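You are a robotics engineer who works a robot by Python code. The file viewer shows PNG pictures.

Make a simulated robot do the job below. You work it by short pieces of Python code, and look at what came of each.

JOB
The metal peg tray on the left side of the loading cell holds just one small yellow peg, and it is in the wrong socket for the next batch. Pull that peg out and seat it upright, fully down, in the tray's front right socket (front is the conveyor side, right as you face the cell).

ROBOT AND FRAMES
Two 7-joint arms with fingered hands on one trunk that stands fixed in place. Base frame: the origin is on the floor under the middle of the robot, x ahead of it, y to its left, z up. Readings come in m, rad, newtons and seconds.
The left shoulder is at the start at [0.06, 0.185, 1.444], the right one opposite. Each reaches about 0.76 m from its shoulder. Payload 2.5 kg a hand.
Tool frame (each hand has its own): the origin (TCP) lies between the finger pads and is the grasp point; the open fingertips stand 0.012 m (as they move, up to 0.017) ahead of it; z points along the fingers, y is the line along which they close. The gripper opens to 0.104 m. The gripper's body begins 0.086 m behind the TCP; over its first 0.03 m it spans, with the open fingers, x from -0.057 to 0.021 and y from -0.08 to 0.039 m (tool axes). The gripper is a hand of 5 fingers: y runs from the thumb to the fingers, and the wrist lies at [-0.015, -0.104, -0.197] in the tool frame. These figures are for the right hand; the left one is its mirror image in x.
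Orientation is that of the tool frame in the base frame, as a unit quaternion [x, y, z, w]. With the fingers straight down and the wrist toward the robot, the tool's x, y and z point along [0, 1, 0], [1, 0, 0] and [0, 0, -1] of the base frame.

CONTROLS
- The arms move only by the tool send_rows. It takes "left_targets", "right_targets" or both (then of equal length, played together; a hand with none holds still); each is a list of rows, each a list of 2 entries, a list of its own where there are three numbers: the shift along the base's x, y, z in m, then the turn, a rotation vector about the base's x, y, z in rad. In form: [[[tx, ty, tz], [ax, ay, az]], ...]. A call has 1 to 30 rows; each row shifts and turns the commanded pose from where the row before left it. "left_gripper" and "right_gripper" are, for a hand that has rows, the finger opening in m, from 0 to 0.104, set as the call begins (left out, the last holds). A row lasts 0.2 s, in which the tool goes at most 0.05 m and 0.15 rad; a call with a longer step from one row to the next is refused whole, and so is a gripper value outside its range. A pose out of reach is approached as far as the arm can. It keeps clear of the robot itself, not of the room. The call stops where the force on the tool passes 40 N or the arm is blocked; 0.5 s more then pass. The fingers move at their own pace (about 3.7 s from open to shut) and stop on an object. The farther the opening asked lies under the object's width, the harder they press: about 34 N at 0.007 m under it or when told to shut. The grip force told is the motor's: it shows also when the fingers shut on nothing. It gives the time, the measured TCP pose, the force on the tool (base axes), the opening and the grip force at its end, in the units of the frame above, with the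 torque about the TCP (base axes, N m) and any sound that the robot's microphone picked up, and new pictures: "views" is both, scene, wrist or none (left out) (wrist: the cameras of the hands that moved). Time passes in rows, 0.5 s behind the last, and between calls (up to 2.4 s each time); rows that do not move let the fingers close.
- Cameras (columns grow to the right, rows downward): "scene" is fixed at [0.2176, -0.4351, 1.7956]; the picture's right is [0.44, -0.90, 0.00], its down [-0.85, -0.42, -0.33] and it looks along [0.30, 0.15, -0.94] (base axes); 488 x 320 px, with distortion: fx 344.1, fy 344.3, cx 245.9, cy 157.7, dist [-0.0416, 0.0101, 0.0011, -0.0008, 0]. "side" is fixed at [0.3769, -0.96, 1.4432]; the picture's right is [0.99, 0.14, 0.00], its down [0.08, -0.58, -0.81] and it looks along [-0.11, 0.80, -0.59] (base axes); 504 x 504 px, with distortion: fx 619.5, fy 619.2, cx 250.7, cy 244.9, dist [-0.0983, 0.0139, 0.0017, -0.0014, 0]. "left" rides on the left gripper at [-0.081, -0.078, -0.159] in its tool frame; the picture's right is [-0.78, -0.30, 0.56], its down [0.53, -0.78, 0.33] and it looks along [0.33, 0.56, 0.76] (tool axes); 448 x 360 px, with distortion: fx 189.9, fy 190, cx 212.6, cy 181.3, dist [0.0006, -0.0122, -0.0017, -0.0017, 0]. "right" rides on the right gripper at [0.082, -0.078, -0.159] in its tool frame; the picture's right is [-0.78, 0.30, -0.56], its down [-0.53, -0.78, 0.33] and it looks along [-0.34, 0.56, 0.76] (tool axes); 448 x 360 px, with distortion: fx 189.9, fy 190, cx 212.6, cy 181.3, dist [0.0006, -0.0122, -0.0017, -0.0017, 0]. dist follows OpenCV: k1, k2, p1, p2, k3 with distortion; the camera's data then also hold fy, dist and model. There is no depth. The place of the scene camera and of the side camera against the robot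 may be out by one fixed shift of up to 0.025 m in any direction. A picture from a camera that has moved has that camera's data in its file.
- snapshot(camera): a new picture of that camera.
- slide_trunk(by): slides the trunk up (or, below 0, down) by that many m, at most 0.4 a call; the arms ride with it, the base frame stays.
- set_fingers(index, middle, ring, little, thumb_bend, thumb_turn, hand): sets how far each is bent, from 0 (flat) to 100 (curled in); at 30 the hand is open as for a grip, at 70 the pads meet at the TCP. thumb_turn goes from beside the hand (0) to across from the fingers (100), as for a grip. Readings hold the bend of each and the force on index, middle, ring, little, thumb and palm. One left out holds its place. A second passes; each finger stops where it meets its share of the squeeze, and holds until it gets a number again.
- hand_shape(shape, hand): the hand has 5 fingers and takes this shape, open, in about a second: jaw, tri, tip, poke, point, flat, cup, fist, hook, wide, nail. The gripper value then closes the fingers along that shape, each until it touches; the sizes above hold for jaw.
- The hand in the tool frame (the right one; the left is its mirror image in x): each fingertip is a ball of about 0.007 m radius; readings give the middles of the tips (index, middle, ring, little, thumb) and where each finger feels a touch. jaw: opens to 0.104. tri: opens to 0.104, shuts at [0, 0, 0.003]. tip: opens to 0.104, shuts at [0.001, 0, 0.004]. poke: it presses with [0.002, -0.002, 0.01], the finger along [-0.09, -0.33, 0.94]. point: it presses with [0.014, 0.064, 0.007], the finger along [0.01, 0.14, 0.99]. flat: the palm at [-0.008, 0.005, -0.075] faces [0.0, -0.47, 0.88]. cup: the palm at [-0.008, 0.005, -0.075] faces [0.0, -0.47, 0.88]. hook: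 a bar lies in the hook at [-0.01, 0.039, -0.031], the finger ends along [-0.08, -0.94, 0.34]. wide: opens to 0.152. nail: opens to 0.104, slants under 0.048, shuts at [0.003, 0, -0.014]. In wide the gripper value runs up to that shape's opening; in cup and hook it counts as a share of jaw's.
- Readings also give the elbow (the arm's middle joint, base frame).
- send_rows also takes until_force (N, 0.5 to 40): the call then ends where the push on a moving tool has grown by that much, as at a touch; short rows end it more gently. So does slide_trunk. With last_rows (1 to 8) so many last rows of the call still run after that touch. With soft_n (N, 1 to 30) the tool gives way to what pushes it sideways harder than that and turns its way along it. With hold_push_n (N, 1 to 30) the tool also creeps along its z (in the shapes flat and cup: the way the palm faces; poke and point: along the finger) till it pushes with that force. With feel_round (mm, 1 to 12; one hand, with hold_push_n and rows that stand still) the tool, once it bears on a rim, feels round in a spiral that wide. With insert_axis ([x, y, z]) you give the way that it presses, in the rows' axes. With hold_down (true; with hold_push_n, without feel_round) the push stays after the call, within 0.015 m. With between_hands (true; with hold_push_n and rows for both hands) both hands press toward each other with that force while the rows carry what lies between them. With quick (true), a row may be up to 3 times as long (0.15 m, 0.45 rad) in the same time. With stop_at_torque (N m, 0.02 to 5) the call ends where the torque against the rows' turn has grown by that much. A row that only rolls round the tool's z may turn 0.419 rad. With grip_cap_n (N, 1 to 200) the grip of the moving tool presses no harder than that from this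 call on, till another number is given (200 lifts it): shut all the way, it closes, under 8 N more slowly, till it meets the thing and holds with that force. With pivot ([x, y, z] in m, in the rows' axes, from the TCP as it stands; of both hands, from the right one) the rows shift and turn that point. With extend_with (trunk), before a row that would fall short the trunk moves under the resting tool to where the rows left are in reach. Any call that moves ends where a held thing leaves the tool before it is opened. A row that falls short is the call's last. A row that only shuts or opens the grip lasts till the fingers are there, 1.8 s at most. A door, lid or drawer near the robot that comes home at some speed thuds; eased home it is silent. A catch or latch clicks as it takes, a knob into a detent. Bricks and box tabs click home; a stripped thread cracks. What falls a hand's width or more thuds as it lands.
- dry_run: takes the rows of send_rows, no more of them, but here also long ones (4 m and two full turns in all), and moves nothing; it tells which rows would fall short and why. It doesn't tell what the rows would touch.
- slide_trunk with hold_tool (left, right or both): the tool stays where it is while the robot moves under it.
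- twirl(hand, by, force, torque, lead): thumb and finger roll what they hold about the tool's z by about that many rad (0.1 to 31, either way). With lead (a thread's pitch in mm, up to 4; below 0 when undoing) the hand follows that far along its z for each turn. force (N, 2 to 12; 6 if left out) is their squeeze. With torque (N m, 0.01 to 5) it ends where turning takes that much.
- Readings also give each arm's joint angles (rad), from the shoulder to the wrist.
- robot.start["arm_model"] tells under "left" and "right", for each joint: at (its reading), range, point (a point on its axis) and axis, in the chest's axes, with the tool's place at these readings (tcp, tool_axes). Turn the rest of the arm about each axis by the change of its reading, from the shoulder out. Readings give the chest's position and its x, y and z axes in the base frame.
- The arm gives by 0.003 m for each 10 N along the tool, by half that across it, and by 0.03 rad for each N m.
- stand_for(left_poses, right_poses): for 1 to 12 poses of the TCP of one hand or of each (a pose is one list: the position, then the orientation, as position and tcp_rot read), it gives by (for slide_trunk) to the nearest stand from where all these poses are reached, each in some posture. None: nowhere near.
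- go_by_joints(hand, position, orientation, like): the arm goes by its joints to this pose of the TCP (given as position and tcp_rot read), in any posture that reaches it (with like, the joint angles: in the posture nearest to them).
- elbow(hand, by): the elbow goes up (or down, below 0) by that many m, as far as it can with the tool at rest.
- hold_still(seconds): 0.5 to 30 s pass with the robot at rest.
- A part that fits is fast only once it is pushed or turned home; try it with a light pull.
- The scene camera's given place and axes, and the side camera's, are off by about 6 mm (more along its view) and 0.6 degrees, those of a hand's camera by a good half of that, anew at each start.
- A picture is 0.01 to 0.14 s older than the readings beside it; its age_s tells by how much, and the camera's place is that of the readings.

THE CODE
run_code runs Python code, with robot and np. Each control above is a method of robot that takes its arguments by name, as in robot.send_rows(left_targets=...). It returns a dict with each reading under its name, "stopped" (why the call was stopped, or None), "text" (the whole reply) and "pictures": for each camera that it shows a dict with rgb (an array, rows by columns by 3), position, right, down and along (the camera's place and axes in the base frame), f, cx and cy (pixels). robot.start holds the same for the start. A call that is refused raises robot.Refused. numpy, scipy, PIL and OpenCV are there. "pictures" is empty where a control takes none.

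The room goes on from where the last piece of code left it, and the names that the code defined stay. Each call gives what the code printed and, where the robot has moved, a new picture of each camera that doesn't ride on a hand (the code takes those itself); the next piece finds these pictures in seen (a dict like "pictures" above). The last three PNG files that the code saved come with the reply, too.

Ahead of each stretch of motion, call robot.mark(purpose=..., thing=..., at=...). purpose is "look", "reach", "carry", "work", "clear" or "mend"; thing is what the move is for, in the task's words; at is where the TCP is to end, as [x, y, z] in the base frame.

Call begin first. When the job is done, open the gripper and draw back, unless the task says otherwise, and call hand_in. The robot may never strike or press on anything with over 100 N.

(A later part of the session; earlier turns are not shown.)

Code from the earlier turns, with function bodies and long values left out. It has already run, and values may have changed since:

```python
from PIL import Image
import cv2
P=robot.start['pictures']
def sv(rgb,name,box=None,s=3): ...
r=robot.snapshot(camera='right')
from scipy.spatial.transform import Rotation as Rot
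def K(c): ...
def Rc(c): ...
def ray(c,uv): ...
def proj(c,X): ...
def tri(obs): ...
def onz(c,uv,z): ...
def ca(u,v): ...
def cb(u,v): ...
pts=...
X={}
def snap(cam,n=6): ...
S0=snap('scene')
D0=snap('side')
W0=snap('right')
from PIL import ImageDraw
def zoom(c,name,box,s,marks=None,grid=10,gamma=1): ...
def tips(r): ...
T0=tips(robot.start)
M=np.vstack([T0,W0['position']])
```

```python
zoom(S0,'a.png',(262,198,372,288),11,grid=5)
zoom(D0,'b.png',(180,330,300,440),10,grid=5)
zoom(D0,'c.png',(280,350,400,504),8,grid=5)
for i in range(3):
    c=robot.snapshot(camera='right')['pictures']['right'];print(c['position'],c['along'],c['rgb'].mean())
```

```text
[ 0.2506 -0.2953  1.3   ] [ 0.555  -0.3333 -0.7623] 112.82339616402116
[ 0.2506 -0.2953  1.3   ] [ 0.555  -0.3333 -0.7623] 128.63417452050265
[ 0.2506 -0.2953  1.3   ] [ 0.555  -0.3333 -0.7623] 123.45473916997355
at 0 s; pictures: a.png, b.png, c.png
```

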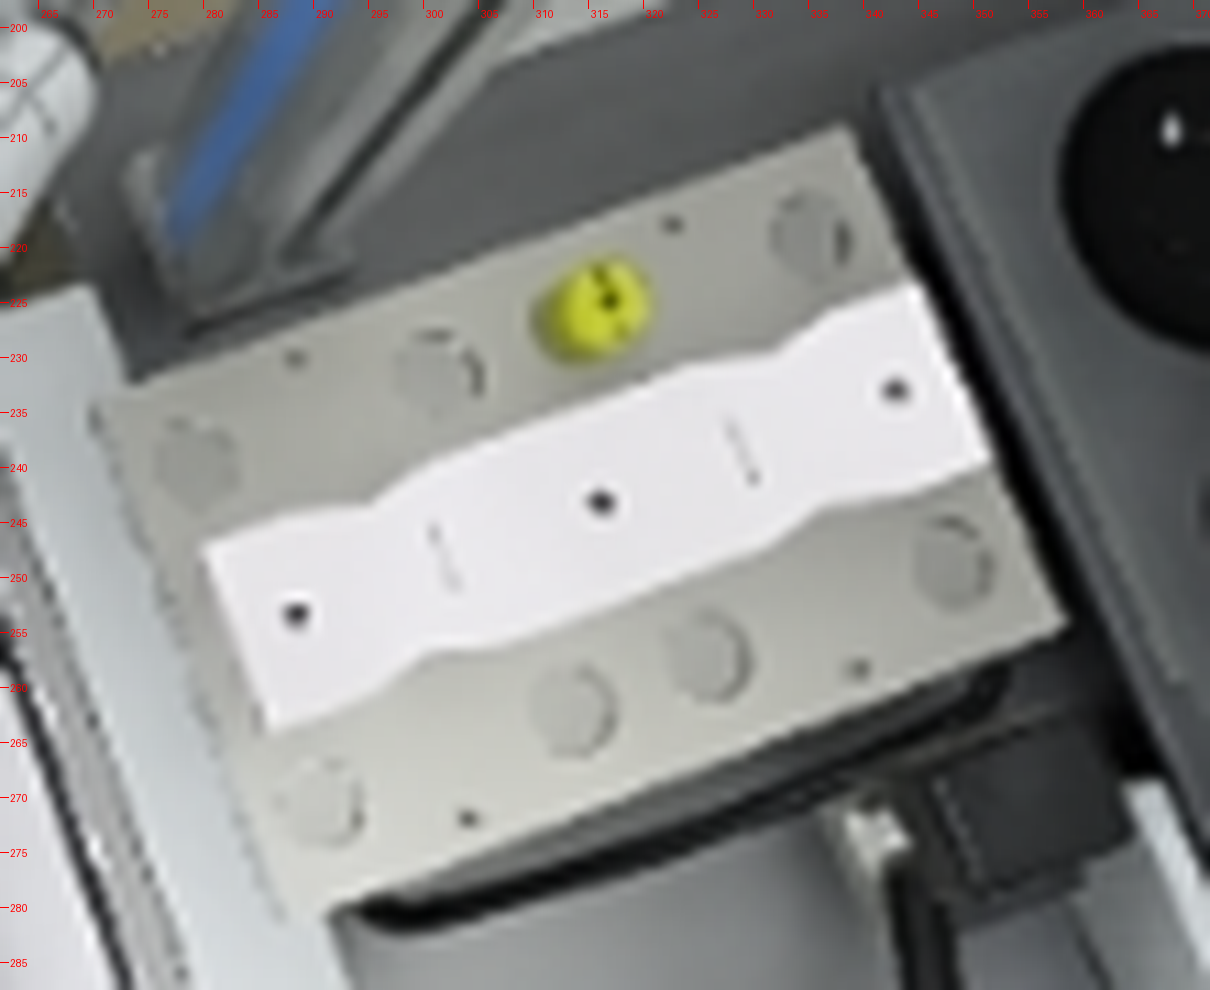

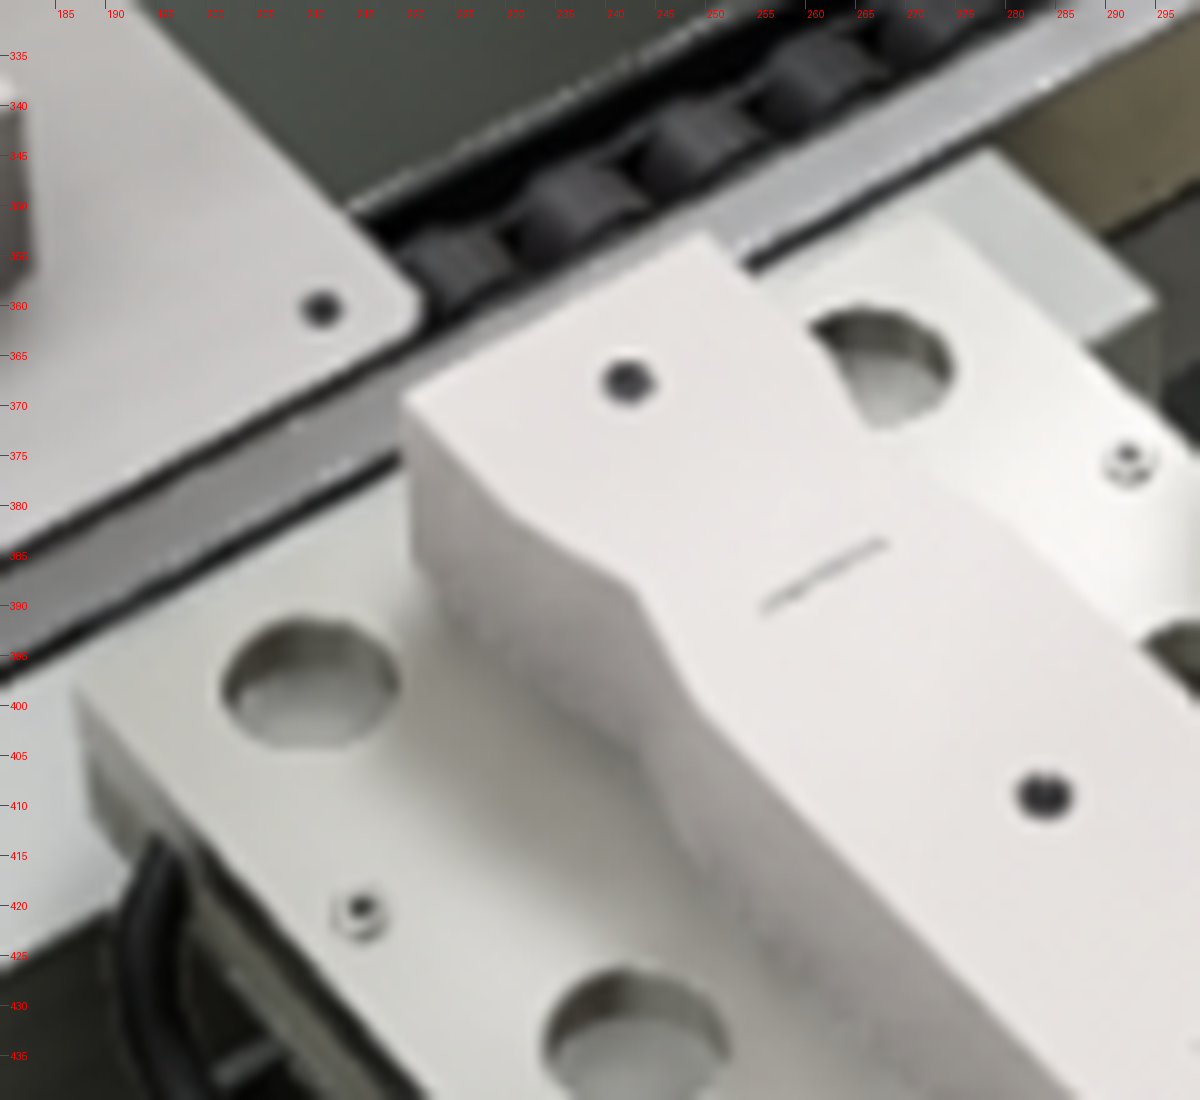

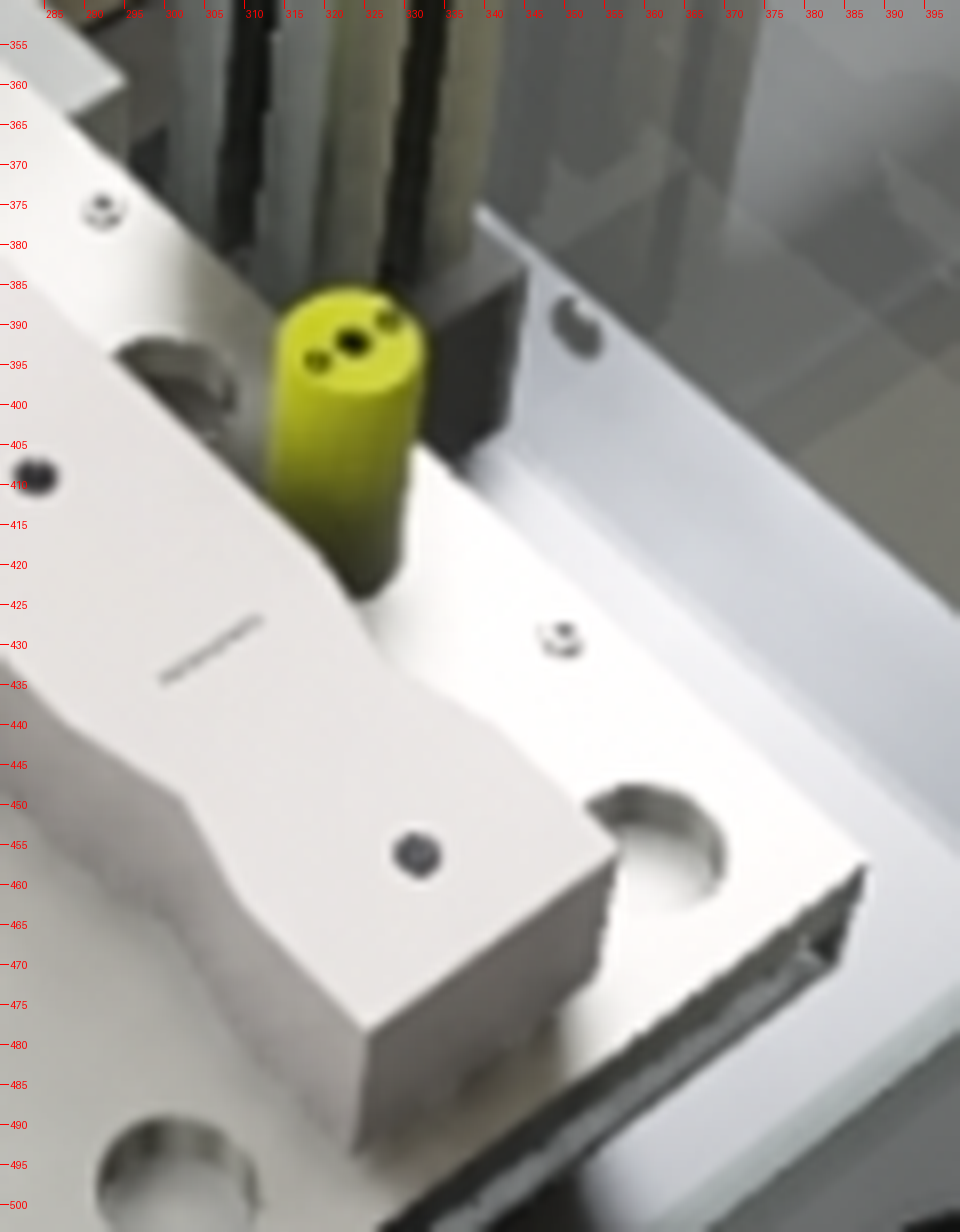

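```python
from scipy.optimize import least_squares
def Z(box,s): return lambda u,v:(box[0]+u/s-.5,box[1]+v/s-.5)
sa=Z((262,198),11); db=Z((180,330),10); dc=Z((280,350),8); w0=Z((110,140),5); sh=Z((130,150),6); dh=Z((150,0),4)
VIEWS={'S0':('scene',S0),'D0':('side',D0),'W0':('right',W0)}
OBS=[]
def add(view,f,d,sig=.3):
    for k,p in d.items(): OBS.append((view,k,f(*p[:2]),p[2] if len(p)>2 else sig))
add('S0',sa,dict(FR=(321,803),R2=(573,711),R3=(709,656),R4=(953,563),FL=(197,462),L2=(440,372),L4=(811,234),peg=(608,300),b1=(296,614),b2=(600,502),b3=(895,390),s1=(468,818),s2=(859,668),s3=(295,358),s4=(671,224),barFR=(272,735,.5),barFL=(201,547,.5),barBL=(915,281,.5),barBR=(991,461,.5),cBL=(845,123,.5),rail=(92,285,.5)))
add('S0',ca,dict(pal=(69,580),k1=(15,704),k2=(76,880),rail2=(62,331,.6)))
add('D0',db,dict(FR=(311,683),FL=(872,367),b1=(628,382),b2=(1045,796),s1=(362,907),s3=(1129,454),pal=(321,309),barFR=(402,398,.5),barFL=(704,231,.5),rail=(1158,300,.5),rail2=(988,146,.5)))
add('D0',dc,dict(peg=(352,342),b3=(417,855),s4=(564,630),L4=(650,848),barBR=(367,1033,.5),barBL=(621,848,.5),cBL=(868,863,.5),R4=(177,1183,.5)))
add('D0',cb,dict(R2=(367,550),R3=(467,659),s2=(506,793),k1=(14,71)))
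add('D0',Z((0,0),2.2),dict(k2=(284,792,.5)))
add('W0',w0,dict(pal=(287,733),k1=(262,885),k2=(314,1063),s1=(543,760),s3=(462,521),FR=(476,766,.6),rail=(350,477,.6),rail2=(279,503,.6)))
add('S0',sh,dict(h1=(630,286),h2=(712,326),h3=(672,398)),.6)
add('D0',dh,dict(h2=(480,218),h3=(362,128),h1=(491,184)),1.)
KNOWN=[('D0',T0[4],dh(262,595),1.0),('W0',T0[0],w0(545,160),.8),('W0',T0[1],w0(598,200),.8),('W0',T0[2],w0(659,228),.8)]
GROUPS=[['FR','R2','R3','R4','FL','L2','L4','cBL'],['b1','b2','b3','barFR','barFL','barBL','barBR'],['s1','s2','s3','s4'],['k1','k2']]
def corr(c,kind,p):
    c=dict(c); i={'scene':0,'side':6,'right':12}[kind]; R=Rc(c)
    if kind=='right': c['position']=c['position']+R.T@p[i:i+3]
    else: c['position']=c['position']+R.T@p[i:i+3]+p[18:21]
    R2=Rot.from_rotvec(p[i+3:i+6]).as_matrix()@R
    c['right'],c['down'],c['along']=R2; return c
def BA(verbose=True):
    global CAL,XX
    names=sorted({o[1] for o in OBS}); x0=[]
    for n in names:
        ob=[(VIEWS[o[0]][1],o[2]) for o in OBS if o[1]==n]
        x0.append(tri(ob)[0] if len(ob)>1 else onz(*ob[0],.917))
    wv=[k for k,v in VIEWS.items() if v[0]=='right']
    sig=np.array([.004,.004,.007,.007,.007,.007]*2+[.0025,.0025,.004,.004,.004,.004]+[.012]*3+[.0004,.0004,.0004,.001,.001,.001]*len(wv))
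    N=len(sig)
    def cams(p):
        C={}
        for k,(kind,c) in VIEWS.items():
            q=p[:21].copy()
            if kind=='right': j=21+6*wv.index(k); q[12:18]+=p[j:j+6]
            C[k]=corr(c,kind,q)
        return C
    def f(x):
        p=x[:N];Xs=dict(zip(names,x[N:].reshape(-1,3)));C=cams(p)
        r=[(proj(C[v],Xs[n])[0]-uv)/s for v,n,uv,s in OBS]+[(proj(C[v],Xk)[0]-uv)/s for v,Xk,uv,s in KNOWN]+[p/sig]
        for g in GROUPS:
            z=np.array([Xs[n][2] for n in g]); r.append((z-z.mean())/.0001)
        return np.concatenate(r)
    s=least_squares(f,np.r_[np.zeros(N),np.ravel(x0)],x_scale=.001)
    CAL=s.x[:21];XX=dict(zip(names,s.x[N:].reshape(-1,3)))
    sd=np.sqrt(np.diag(np.linalg.inv(s.jac.T@s.jac)))[N:].reshape(-1,3)
    print('cost',s.cost,'cal',CAL.round(4))
    for i,o in enumerate(OBS+KNOWN):
        if np.abs(s.fun[2*i:2*i+2]).max()>2: print('res',o[:2],s.fun[2*i:2*i+2].round(1))
    if verbose:
        for n,e in zip(names,sd): print(n,XX[n].round(4),e.round(4))
    return cams(s.x[:N])
C=BA()
U=XX['b3']-XX['b1'];U[2]=0;U/=np.linalg.norm(U);V=np.cross([0,0,1],U);print(U)
def uv(X): d=np.array(X)-XX['peg'];return np.array([d@U,d@V,d[...,2]]).T.round(4)
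for n in XX: print(n,uv(XX[n]))
# post edges as vertical planes
def vplane(c,p):
    o,d=ray(c,p);return uv(o)[:2],np.array([d@U,d@V])
def inter(a,b):
    t=np.linalg.solve(np.array([a[1],-b[1]]).T,b[0]-a[0]);return a[0]+t[0]*a[1]
print('bar edge',uv(onz(C['S0'],sa(600,395),XX['b2'][2])),uv(onz(C['S0'],sa(310,722),XX['b2'][2])))
zoom(S0,'a.png',(260,0,488,240),5,grid=10)
```

```text
cost 12.69745871977676 cal [ 0.0008  0.0018  0.007   0.0059 -0.0007 -0.007   0.0017 -0.0021 -0.0051
 -0.0039 -0.0032  0.0001  0.0008 -0.0001  0.0007 -0.0022 -0.0008  0.0003
  0.0112 -0.0094 -0.0006]
FL [ 0.3412 -0.4815  0.9191] [0.0012 0.0017 0.0027]
FR [ 0.2862 -0.5361  0.9191] [0.0012 0.002  0.0027]
L2 [ 0.3835 -0.5232  0.9191] [0.0015 0.002  0.0027]
L4 [ 0.4489 -0.5886  0.9191] [0.0019 0.0025 0.0027]
R2 [ 0.3281 -0.5781  0.9192] [0.0012 0.0023 0.0027]
R3 [ 0.3518 -0.6014  0.9191] [0.0013 0.0025 0.0027]
R4 [ 0.3938 -0.6432  0.9192] [0.0016 0.0028 0.0027]
b1 [ 0.3177 -0.5125  0.9462] [0.0011 0.0019 0.0024]
b2 [ 0.3681 -0.5627  0.9462] [0.0013 0.0022 0.0024]
b3 [ 0.4183 -0.6129  0.9462] [0.0016 0.0026 0.0024]
barBL [ 0.4424 -0.6088  0.9462] [0.0018 0.0026 0.0024]
barBR [ 0.4135 -0.6378  0.9462] [0.0017 0.0028 0.0024]
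barFL [ 0.3225 -0.4888  0.9462] [0.0012 0.0018 0.0024]
barFR [ 0.2936 -0.5182  0.9462] [0.0012 0.002  0.0024]
cBL [ 0.4761 -0.5873  0.9191] [0.0021 0.0025 0.0027]
h1 [ 0.328  -0.3769  1.255 ] [0.0014 0.0023 0.0019]
h2 [ 0.3279 -0.4009  1.2544] [0.0014 0.0024 0.0019]
h3 [ 0.3019 -0.4018  1.2752] [0.0014 0.0024 0.002 ]
k1 [ 0.2259 -0.4607  0.9285] [0.0013 0.0015 0.0026]
k2 [ 0.1846 -0.5022  0.9285] [0.0016 0.0018 0.0026]
pal [ 0.2721 -0.461   0.8973] [0.0011 0.0015 0.003 ]
peg [ 0.4064 -0.5466  0.9596] [0.0015 0.0022 0.0024]
rail [ 0.372  -0.4441  0.8959] [0.0013 0.0016 0.0032]
rail2 [ 0.3491 -0.4201  0.8952] [0.0013 0.0015 0.0032]
s1 [ 0.2974 -0.5663  0.9207] [0.0012 0.0022 0.0027]
s2 [ 0.3631 -0.6317  0.9208] [0.0014 0.0027 0.0027]
s3 [ 0.3716 -0.4921  0.9207] [0.0012 0.0017 0.0027]
s4 [ 0.4373 -0.5578  0.9208] [0.0018 0.0022 0.0027]
[ 0.70789657 -0.70631611  0.        ]
FL [-0.0922  0.0001 -0.0404]
FR [-0.0925 -0.0775 -0.0404]
L2 [-0.0327  0.0004 -0.0404]
L4 [ 0.0597  0.0003 -0.0404]
R2 [-0.0332 -0.0776 -0.0404]
R3 [ 0.     -0.0773 -0.0404]
R4 [ 0.0593 -0.0772 -0.0404]
b1 [-0.0868 -0.0385 -0.0133]
b2 [-0.0157 -0.0385 -0.0133]
b3 [ 0.0553 -0.0385 -0.0133]
barBL [ 0.0694 -0.0186 -0.0133]
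barBR [ 0.0694 -0.0595 -0.0133]
barFL [-0.1002 -0.0183 -0.0133]
barFR [-0.0999 -0.0595 -0.0133]
cBL [ 0.0781  0.0204 -0.0404]
h1 [-0.1754  0.0647  0.2954]
h2 [-0.1585  0.0478  0.2948]
h3 [-0.1763  0.0287  0.3156]
k1 [-0.1885 -0.0666 -0.0311]
k2 [-0.1884 -0.1252 -0.0311]
pal [-0.1555 -0.0342 -0.0623]
peg [0. 0. 0.]
rail [-0.0968  0.0483 -0.0637]
rail2 [-0.1299  0.0491 -0.0644]
s1 [-0.0632 -0.0909 -0.0388]
s2 [ 0.0295 -0.0908 -0.0388]
s3 [-0.0632  0.014  -0.0388]
s4 [ 0.0298  0.014  -0.0388]
bar edge [-0.0066 -0.0176 -0.0133] [-0.092  -0.0604 -0.0133]
at 0 s; pictures: a.png
```

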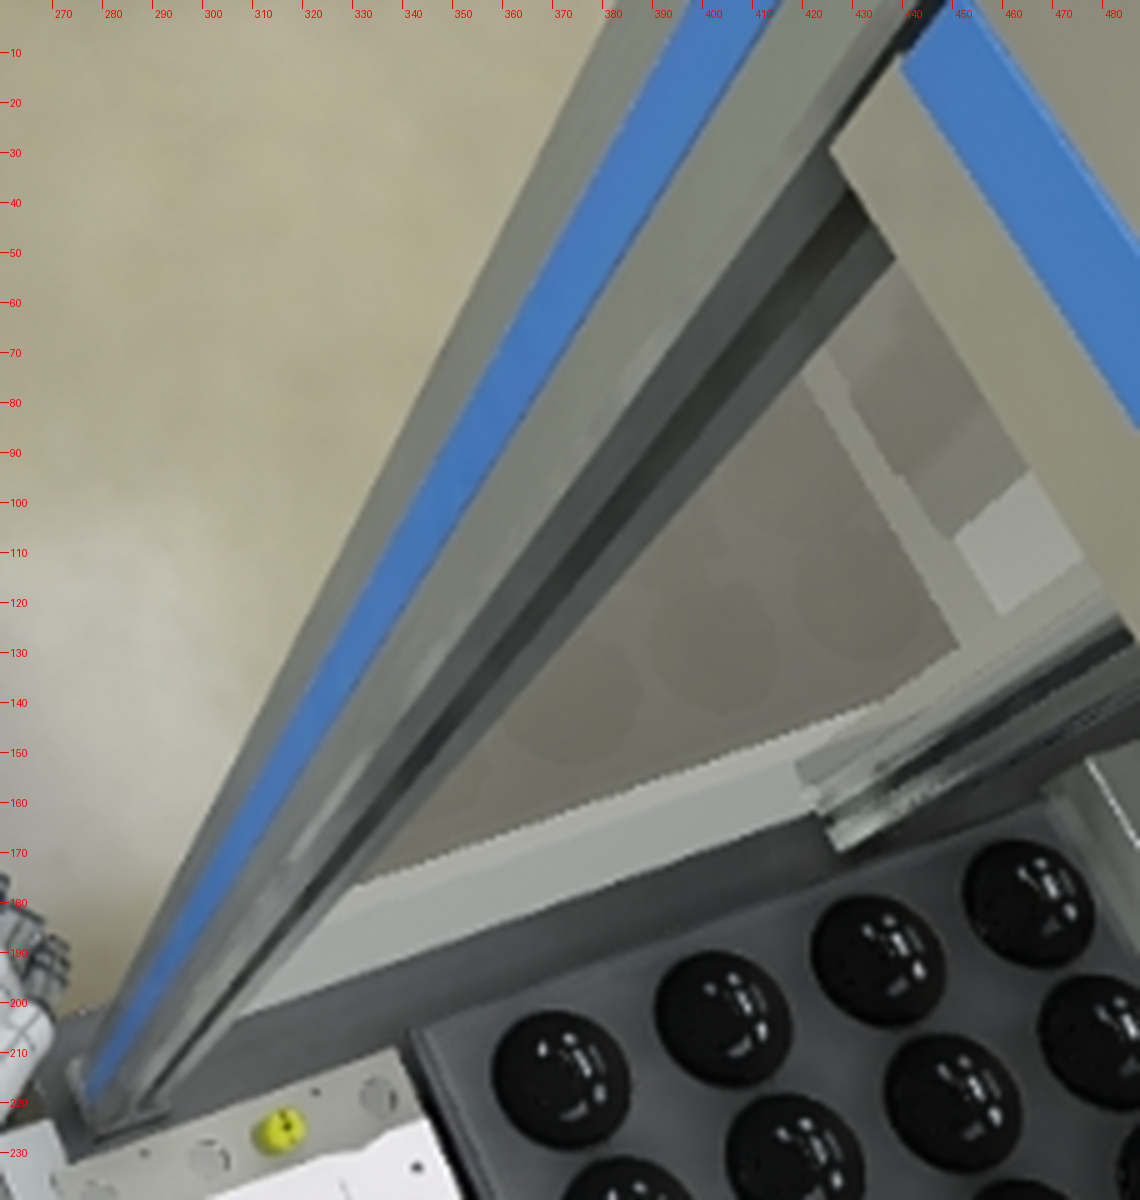

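```python
sp=Z((260,0),5)
for nm,a,b in [('front right',(450,660),(699,0)),('front right',(830,147),(632,1100)),('back right',(895,262),(815,0)),('back right',(352,885),(735,1000))]:
    print(nm,inter(vplane(C['S0'],sp(*a)),vplane(C['D0'],dh(*b))))
for nm,c,p in [('fl',C['S0'],sp(607,0)),('bl',C['D0'],dh(932,0)),('blk',C['D0'],dh(892,985)),('blk',C['D0'],dh(924,965)),('blk',C['D0'],dh(812,925))]:
    o,d=ray(c,p);o=uv(o);d=np.array([d@U,d@V,d[2]])
    print(nm,[ (o+d*(v-o[1])/d[1]).round(3) for v in (.05,.07,.09,.11)])
o,d=ray(C['S0'],sp(830,147));o=uv(o);d=np.array([d@U,d@V,d[2]]);print('lintel',o+d*(-.075-o[0])/d[0])
def Rtool(yaw,lean=0,pitch=0):
    # yaw: heading of tool y (deg) ; lean: about tool y ; pitch about tool x
    R0=Rot.from_matrix(np.array([[0,1,0],[1,0,0],[0,0,-1.]]).T)
    return Rot.from_euler('z',yaw,degrees=True)*R0*Rot.from_euler('y',lean,degrees=True)*Rot.from_euler('x',pitch,degrees=True)
G=XX['peg']-[0,0,.005]; F=XX['FR']+[0,0,.035]
print('start',uv(robot.start['right_position']),uv(T0),uv([.06,-.185,1.444]))
for yaw in (20,0,-15,-30,-45):
    R=Rtool(yaw);q=list(R.as_quat())
    print(yaw,'cam',uv(G+R.apply([.082,-.078,-.159])),'body',uv(G+R.apply([.1,-.09,-.175])),'wrist',uv(G+R.apply([-.015,-.104,-.197])))
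    print(robot.stand_for(right_poses=[list(G)+q,list(F)+q,list(G+[0,0,.06])+q])['text'])
```

```text
front right [-0.07020069  0.03101842]
front right [-0.06794547  0.03065803]
back right [-0.039687    0.03137316]
back right [-0.03928389  0.03439999]
fl [array([-0.088,  0.05 ,  0.69 ]), array([-0.066,  0.07 ,  0.663]), array([-0.045,  0.09 ,  0.636]), array([-0.024,  0.11 ,  0.61 ])]
bl [array([-0.028,  0.05 ,  0.372]), array([-0.045,  0.07 ,  0.366]), array([-0.063,  0.09 ,  0.359]), array([-0.08 ,  0.11 ,  0.353])]
blk [array([-0.006,  0.05 ,  0.159]), array([-0.022,  0.07 ,  0.141]), array([-0.038,  0.09 ,  0.122]), array([-0.055,  0.11 ,  0.104])]
blk [array([0.002, 0.05 , 0.169]), array([-0.013,  0.07 ,  0.151]), array([-0.029,  0.09 ,  0.134]), array([-0.045,  0.11 ,  0.116])]
blk [array([-0.032,  0.05 ,  0.161]), array([-0.05 ,  0.07 ,  0.143]), array([-0.067,  0.09 ,  0.125]), array([-0.085,  0.11 ,  0.107])]
lintel [-0.075       0.02609241  0.69038805]
start [-0.1761  0.0655  0.1815] [[-0.1397  0.1113  0.1788]
 [-0.1263  0.099   0.1775]
 [-0.1151  0.0878  0.1815]
 [-0.1055  0.0759  0.2006]
 [-0.2176  0.0235  0.1791]] [-0.5006  0.0113  0.4844]
20 cam [-0.1073 -0.0359  0.154 ] body [-0.1287 -0.0392  0.17  ] wrist [-0.0305 -0.1006  0.192 ]
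by: -0.3
0 cam [-0.1131  0.003   0.154 ] body [-0.1343  0.0072  0.17  ] wrist [-0.063  -0.0841  0.192 ]
by: -0.2
-15 cam [-0.1085  0.0321  0.154 ] body [-0.1279  0.0417  0.17  ] wrist [-0.0826 -0.0649  0.192 ]
by: -0.2
-30 cam [-0.0965  0.0591  0.154 ] body [-0.1127  0.0734  0.17  ] wrist [-0.0966 -0.0413  0.192 ]
by: -0.2
-45 cam [-0.0779  0.0821  0.154 ] body [-0.0899  0.1001  0.17  ] wrist [-0.104  -0.0149  0.192 ]
by: -0.2
at 0 s; pictures: scene, side
```

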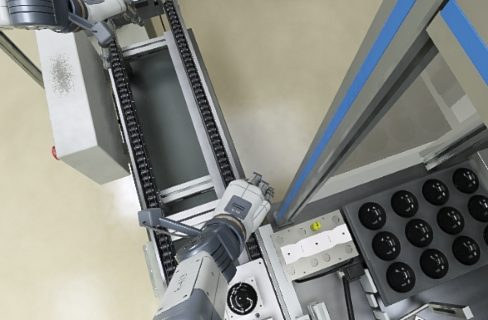

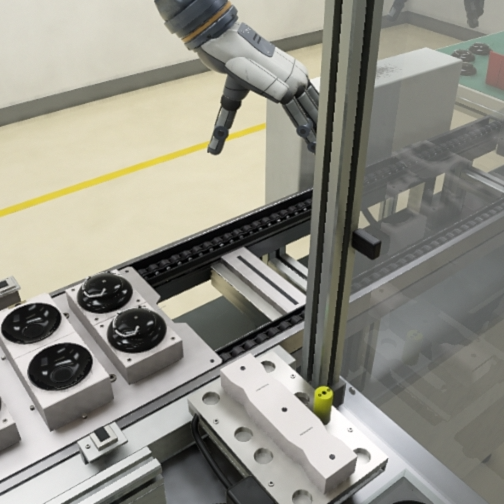

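```python
st=robot.start; p0=np.array(st['right_position']);R0=Rot.from_quat(st['right_tcp_rot'])
for z in (1.29,1.31,1.335):
    print(z,[R0.inv().apply(onz(C['S0'],sh(*p),z)-p0).round(3).tolist() for p in [(50,365),(185,350),(190,400),(180,452),(58,458),(430,470),(440,455)]])
for a,b in [((243,363),(1013,133)),((150,392),(937,104))]: pass
s25=Z((0,0),2.5);d22=Z((0,0),2.2)
print('box corner',tri([(C['S0'],s25(150,392)),(C['D0'],d22(585,205))]))
def rows_to(p0,R0,p1,R1,n):
    return [[list((p1-p0)/n),list((R1*R0.inv()).as_rotvec()/n)] for i in range(n)]
def W(u,v,z): return XX['peg']+u*U+v*V+np.array([0,0,z])
way=[(p0,R0),(W(-.15,-.03,.13),Rtool(-12)),(W(-.06,-.04,.07),Rtool(-20)),(W(0,0,.03),Rtool(-20)),(W(0,0,-.005),Rtool(-20)),(W(0,0,.045),Rtool(-20)),(W(-.0925,-.0775,.045),Rtool(-50)),(W(-.0925,-.0775,-.005),Rtool(-50))]
rows=[]
for a,b in zip(way[:-1],way[1:]): rows+=rows_to(*a,*b,4)
print(robot.dry_run(right_targets=rows)['text'])
AM=st['arm_model']['right']
def fk(q):
    R=Rot.identity();t=np.zeros(3);pts=[]
    for i in range(7):
        p=np.array(AM['point'][i]);pts.append(R.apply(p)+t)
        Ri=Rot.from_rotvec(np.array(AM['axis'][i])*(q[i]-AM['at'][i]))
        t=R.apply(p-Ri.apply(p))+t;R=R*Ri
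    return R.apply(AM['tcp'])+t,R*Rot.from_matrix(np.array(AM['tool_axes']).T),np.array(pts)
lo,hi=np.array(AM['range']).T
for dz in (0,-.05,-.1,-.15):
    q=np.array(AM['at']);ch=np.array([0,0,1.4441+dz]);print(dz)
    for p,R in way[1:]:
        def f(x):
            a,b,_=fk(x);return np.r_[(a+ch-p)*100,(b*R.inv()).as_rotvec()*30,(x-q)*.05]
        s=least_squares(f,q,bounds=(lo,hi));q=s.x;print('  ',q.round(2),np.abs(s.fun[:6]).max().round(3),uv(fk(q)[2][3]+ch))
```

```text
1.29 [[0.113, -0.086, -0.149], [0.085, -0.069, -0.149], [0.078, -0.079, -0.149], [0.074, -0.09, -0.149], [0.1, -0.104, -0.149], [0.018, -0.068, -0.149], [0.017, -0.064, -0.149]]
1.31 [[0.106, -0.087, -0.169], [0.079, -0.07, -0.169], [0.072, -0.079, -0.169], [0.068, -0.091, -0.169], [0.093, -0.104, -0.169], [0.014, -0.069, -0.169], [0.014, -0.065, -0.169]]
1.335 [[0.097, -0.087, -0.194], [0.071, -0.071, -0.194], [0.065, -0.08, -0.194], [0.061, -0.091, -0.194], [0.084, -0.104, -0.194], [0.01, -0.071, -0.194], [0.01, -0.067, -0.194]]
box corner (array([0.27449504, 0.06919919, 1.02548381]), [np.float64(0.0026895282402827634), np.float64(0.0026895282402827135)])
every row is in reach
right fingertips at the last pose, as now bent (base frame): [[0.329, -0.576, 0.951], [0.317, -0.588, 0.95], [0.304, -0.599, 0.954], [0.291, -0.607, 0.973], [0.249, -0.491, 0.952]]
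0
   [-0.04  1.95 -1.11  1.94 -0.85 -0.29  2.76] 0.0 [-0.3101 -0.1624  0.5671]
   [-1.06  1.72 -0.03  1.42 -0.92 -0.12  2.95] 0.001 [-0.28   -0.1456  0.4872]
   [-1.15  1.9   0.01  1.39 -0.79 -0.14  3.  ] 5.489 [-0.2579 -0.1074  0.5018]
   [-1.15  1.87 -0.    1.42 -0.74 -0.17  2.92] 8.188 [-0.2612 -0.1143  0.4986]
   [-1.15  1.91  0.02  1.37 -0.79 -0.12  3.  ] 4.361 [-0.2572 -0.1057  0.5026]
   [-1.15  1.7  -0.    1.6   0.06 -0.51  2.41] 0.079 [-0.2831 -0.1498  0.4805]
   [-1.15  1.62  0.    1.59 -0.02 -0.48  2.41] 4.09 [-0.2953 -0.1646  0.472 ]
-0.05
   [ 0.21  2.09 -1.22  2.04 -0.68 -0.15  2.6 ] 0.0 [-0.3411 -0.1739  0.5509]
   [-0.34  1.81 -0.68  1.56 -0.54 -0.06  2.59] 0.0 [-0.2907 -0.154   0.4783]
   [ 1.49  1.32 -2.42  1.15 -0.97  0.1   3.  ] 0.002 [-0.2621 -0.1149  0.4131]
   [ 1.06  1.26 -1.98  1.01 -0.79  0.1   2.75] 0.0 [-0.2641 -0.1078  0.3783]
   [ 1.65  1.33 -2.57  1.18 -0.96  0.11  3.  ] 0.124 [-0.2633 -0.1186  0.424 ]
   [ 1.31  1.74 -2.13  1.75  0.42 -0.59  1.75] 0.001 [-0.3328 -0.2011  0.4317]
   [ 1.19  1.56 -2.23  1.59  0.16 -0.52  2.16] 0.0 [-0.3003 -0.1699  0.4159]
-0.1
   [ 0.3   2.24 -1.2   2.1  -0.51 -0.02  2.48] 0.0 [-0.3706 -0.1736  0.5336]
   [-0.13  1.96 -0.85  1.66 -0.44 -0.01  2.55] 0.0 [-0.3027 -0.1523  0.4703]
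   [-0.99  1.91 -0.01  1.3  -0.36  0.07  2.55] 0.0 [-0.2599 -0.1082  0.4171]
   [-1.15  1.97  0.    1.28  1.43  0.1   0.86] 0.959 [-0.2512 -0.0911  0.409 ]
   [-0.98  2.15 -0.32  1.33  1.35  0.23  1.14] 0.0 [-0.2475 -0.0601  0.4488]
   [-0.04  1.94 -0.98  1.87  0.34 -0.47  2.18] 0.001 [-0.3081 -0.1609  0.4655]
   [-0.05  1.75 -0.97  1.75  0.25 -0.52  2.16] 0.0 [-0.3017 -0.1697  0.4153]
-0.15
   [ 0.34  2.4  -1.14  2.13 -0.41  0.11  2.45] 0.0 [-0.4003 -0.1662  0.5126]
   [-0.03  2.1  -0.9   1.73 -0.36  0.07  2.54] 0.0 [-0.3194 -0.1477  0.4576]
   [-0.65  2.01 -0.32  1.4  -0.32  0.12  2.58] 0.0 [-0.2688 -0.1072  0.4089]
   [-0.87  1.94 -0.13  1.33 -0.34  0.08  2.55] 0.0 [-0.2619 -0.1079  0.3803]
   [-0.58  2.04 -0.39  1.42 -0.3   0.13  2.59] 0.0 [-0.2724 -0.1063  0.4204]
   [-0.36  2.27 -0.88  1.95 -0.03 -0.34  2.85] 0.0 [-0.2992 -0.0931  0.4823]
   [-0.5   2.11 -0.77  1.87 -0.03 -0.43  2.8 ] 0.0 [-0.2799 -0.1057  0.4388]
at 0 s; pictures: scene, side
```

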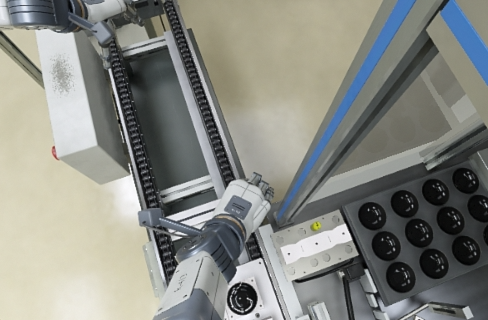

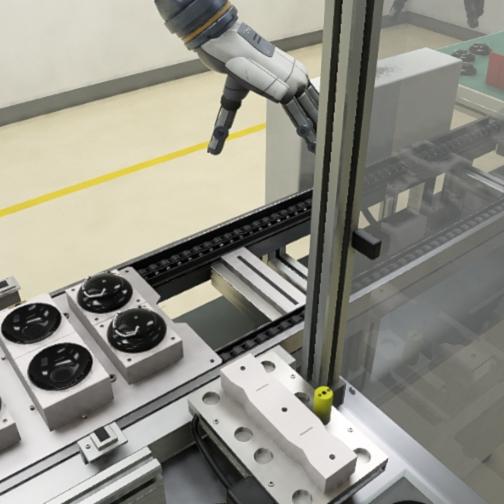

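```python
from scipy.interpolate import CubicSpline, PchipInterpolator
outline=np.array([(.024,.074),(-.058,.074),(-.058,-.068),(-.06,-.14),(.02,-.14),(.03,-.1),(.093,-.104),(.106,-.087),(.079,-.068),(.072,-.078),(.024,-.066),(.024,.074)])
OL=np.vstack([np.linspace(a,b,20) for a,b in zip(outline[:-1],outline[1:])]);OL=np.c_[OL,np.zeros(len(OL))]
def clear(p,R):
    q=uv(p+R.apply(OL))
    du=np.maximum(np.maximum(-.070-q[:,0],q[:,0]+.039),0);dv=np.maximum(np.maximum(.031-q[:,1],q[:,1]-.061),0)
    g=np.hypot(np.maximum(-.04-q[:,0],0),np.maximum(.058-q[:,1],0))
    return round(np.hypot(du,dv).min(),3),round(g.min(),3)
def path(keys,n,ease=True):
    keys=np.array(keys,float);s=np.r_[0,np.cumsum(np.linalg.norm(np.diff(keys[:,:3],axis=0),axis=1))];s/=s[-1]
    t=np.linspace(0,1,n+1)[1:]
    if ease: t=.6*(3*t*t-2*t**3)+.4*t
    k=PchipInterpolator(s,keys)(t)
    return [(W(*a[:3]),Rtool(a[3])) for a in k]
for p,R in path([[-.176,.0655,.055,0],[-.16,-.01,.055,-8],[-.12,-.04,.052,-18],[-.07,-.03,.045,-24],[0,0,.025,-25]],16): print(uv(p),clear(p,R))
def show(r):
    print('stopped',r['stopped'],'t',r['clock'])
    for k in r:
        if k.startswith('right_') or k=='chest position' or 'sound' in k: print(' ',k,r[k])
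    print('  uv',uv(r['right_position']))
robot.mark(purpose='reach',thing='small yellow peg',at=[float(x) for x in W(0,0,-.005)])
r=robot.hand_shape(shape='tri',hand='right');show(r)
r=robot.slide_trunk(by=-.125);print(r['text'])
```

```text
[-0.1758  0.0558  0.055 ] (np.float64(0.013), np.float64(0.042))
[-0.1747  0.043   0.055 ] (np.float64(0.011), np.float64(0.042))
[-0.1724  0.0282  0.055 ] (np.float64(0.009), np.float64(0.045))
[-0.1685  0.0124  0.055 ] (np.float64(0.013), np.float64(0.053))
[-0.1631 -0.003   0.055 ] (np.float64(0.02), np.float64(0.06))
[-0.1548 -0.0181  0.0548] (np.float64(0.024), np.float64(0.064))
[-0.1381 -0.0334  0.0536] (np.float64(0.017), np.float64(0.057))
[-0.1187 -0.04    0.0519] (np.float64(0.016), np.float64(0.049))
[-0.0988 -0.0374  0.0495] (np.float64(0.017), np.float64(0.044))
[-0.0784 -0.0323  0.0465] (np.float64(0.021), np.float64(0.041))
[-0.0601 -0.0271  0.043 ] (np.float64(0.023), np.float64(0.037))
[-0.0435 -0.0213  0.0391] (np.float64(0.023), np.float64(0.031))
[-0.0289 -0.0151  0.035 ] (np.float64(0.023), np.float64(0.025))
[-0.0166 -0.0092  0.031 ] (np.float64(0.021), np.float64(0.019))
[-0.0069 -0.004   0.0276] (np.float64(0.02), np.float64(0.014))
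[0.    0.    0.025] (np.float64(0.017), np.float64(0.01))
stopped None t 0.9
  right_position [0.3278, -0.376, 1.1411]
  right_tcp_rot [0.708, 0.707, 0.0, -0.001]
  right_ft_force [-0.2, -0.1, 0.2]
  right_moment [-0.02, 0.03, -0.02]
  right_grip_width 0.1021
  right_grip_force 0.0
  right_shape tri
  right_bend [31.0, 30.0, 92.0, 92.0, 30.0, 97.0]
  right_finger forces [0.1, 0.1, 0.1, 0.0, 0.1, 0.0]
  right_fingertips [[0.0083, 0.0587, 0.0028], [-0.0088, 0.0597, 0.0044], [-0.0248, -0.0085, -0.0503], [-0.0363, -0.0092, -0.0567], [-0.0004, -0.059, 0.0025]]
  right_joint angles [-0.274, 2.147, -0.709, 2.166, -0.489, -0.286, 2.473]
  right_elbow [0.1114, -0.4222, 1.5691]
  chest position [0.0004, 0.0006, 1.4441]
  uv [-0.1761  0.0653  0.1815]
clock: 3.0
left_position: [0.5308, -0.0192, 1.0721]
left_tcp_rot: [0.707, 0.707, 0.0, 0.0]
left_ft_force: [-0.8, 0.1, 0.1]
left_moment: [0.01, 0.02, -0.02]
left_grip_width: 0.1036
left_grip_force: 0.1
left_shape: jaw
left_bend: [30.0, 30.0, 30.0, 30.0, 30.0, 97.0]
left_finger forces: [0.0, 0.0, 0.0, 0.0, 0.0, 0.1]
left_fingertips: [[-0.006, 0.0576, 0.003], [0.0104, 0.06, 0.0025], [0.0287, 0.0598, -0.0001], [0.0429, 0.0569, -0.0188], [0.0002, -0.0589, 0.0024]]
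left_joint angles: [1.187, 0.218, -1.241, 1.496, 0.581, -1.499, 1.136]
left_elbow: [0.3099, 0.2251, 1.2271]
right_position: [0.3286, -0.3755, 1.0161]
right_tcp_rot: [0.707, 0.707, 0.0, 0.0]
right_ft_force: [0.0, 0.5, 0.2]
right_moment: [-0.01, -0.01, 0.01]
right_grip_width: 0.1021
right_grip_force: 0.0
right_shape: tri
right_bend: [31.0, 30.0, 95.0, 96.0, 30.0, 97.0]
right_finger forces: [0.0, 0.0, 0.0, 0.0, 0.0, 0.0]
right_fingertips: [[0.0083, 0.0587, 0.0028], [-0.0088, 0.0597, 0.0044], [-0.0255, -0.007, -0.0549], [-0.0366, -0.0076, -0.0623], [-0.0002, -0.0596, 0.0014]]
right_joint angles: [-0.271, 2.147, -0.71, 2.166, -0.485, -0.284, 2.468]
right_elbow: [0.113, -0.4181, 1.4471]
trunk travel left (down, up): [-0.714, 0.226]
chest position: [0.0007, -0.0002, 1.3204]
chest axes: [[1.0, 0.0, 0.0], [0.0, 1.0, 0.0], [0.0, 0.0, 1.0]]
at 3 s; pictures: scene, side
```

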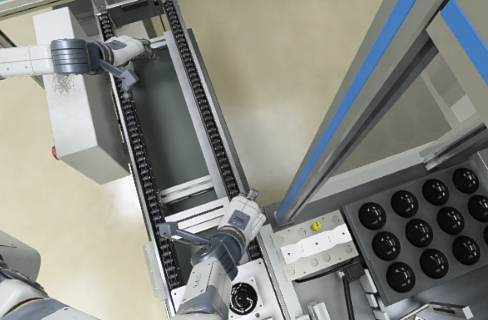

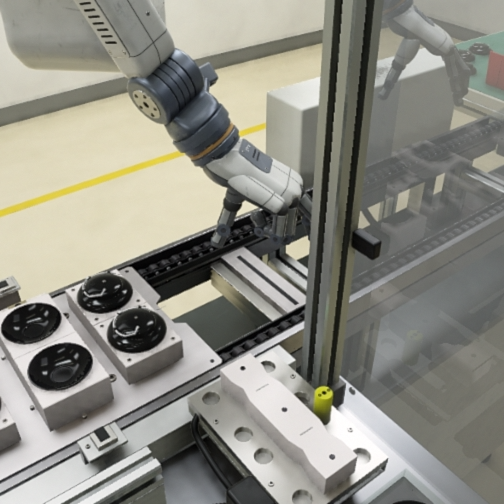

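```python
r1=r;S1=snap('scene',3);D1=snap('side',3);W1=snap('right')
CMD=[np.array(r['right_position']),Rot.from_quat(r['right_tcp_rot'])]
def mk(poses):
    rows=[];p,R=CMD
    for p1,R1 in poses:
        rows.append([[float(x) for x in p1-p],[float(x) for x in (R1*R.inv()).as_rotvec()]]);p,R=p1,R1
    return rows
def go(poses,**kw):
    r=robot.send_rows(right_targets=mk(poses),**kw)
    CMD[:]=poses[-1]
    show(r)
    print('  err',(np.array(r['right_position'])-CMD[0]).round(4),(Rot.from_quat(r['right_tcp_rot'])*CMD[1].inv()).as_rotvec().round(4))
    if r['stopped']: CMD[:]=[np.array(r['right_position']),Rot.from_quat(r['right_tcp_rot'])]
    return r
a=uv(CMD[0])
ps=path([[*a,0],[-.168,-.01,.056,-10],[-.13,-.042,.052,-20],[-.08,-.038,.046,-25]],11)
print([clear(*x)[0] for x in ps])
print(robot.dry_run(right_targets=mk(ps))['text'])
r2=go(ps,right_gripper=.036)
S2=snap('scene',3);D2=snap('side',3);W2=snap('right')
names=['peg','FR','FL','L2','R2','R3','R4','L4','b1','b2','b3','s1','s2','s3','s4','pal','k1','k2']
def marks(c,kind,r): return proj(corr(c,kind,CAL),np.vstack([[XX[n] for n in names],tips(r)]))
zoom(W1,'a.png',(100,140,380,360),4,marks(W1,'right',r1))
zoom(W2,'b.png',(90,100,330,320),5,marks(W2,'right',r2))
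zoom(D2,'c.png',(170,200,370,430),5,marks(D2,'side',r2))
```

```text
scene noise 0.5376047238802992
side noise 0.5449619875522358
right noise 4.134933103656411
[np.float64(0.013), np.float64(0.011), np.float64(0.01), np.float64(0.022), np.float64(0.03), np.float64(0.03), np.float64(0.021), np.float64(0.022), np.float64(0.023), np.float64(0.025), np.float64(0.027)]
every row is in reach
right fingertips at the last pose, as now bent (base frame): [[0.379, -0.534, 1.002], [0.373, -0.55, 1.001], [0.306, -0.537, 1.06], [0.301, -0.546, 1.067], [0.269, -0.492, 1.003]]
stopped None t 8.5
  right_position [0.325, -0.517, 1.0065]
  right_tcp_rot [0.844, 0.536, 0.001, -0.002]
  right_ft_force [0.3, -1.0, -0.1]
  right_moment [0.01, 0.0, -0.01]
  right_grip_width 0.0357
  right_grip_force 0.0
  right_shape tri
  right_bend [56.0, 56.0, 95.0, 96.0, 56.0, 100.0]
  right_finger forces [0.1, 0.0, 0.0, 0.0, 0.1, 0.0]
  right_fingertips [[0.0086, 0.0245, 0.0045], [-0.0089, 0.0255, 0.0034], [-0.0255, -0.007, -0.0549], [-0.0366, -0.0076, -0.0623], [0.0004, -0.0264, 0.0023]]
  right_joint angles [1.007, 1.859, -1.613, 1.791, 1.056, -0.41, 0.805]
  right_elbow [0.0116, -0.4511, 1.3516]
  chest position [0.0006, -0.0001, 1.3205]
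  uv [-0.0785 -0.0365  0.0469]
  err [0.0021 0.     0.0009] [ 0.0044  0.0005 -0.0028]
scene noise 0.5375970187031648
side noise 0.5455457573106245
right noise 4.787866072501165
at 8 s; pictures: scene, side, a.png, b.png, c.png
```

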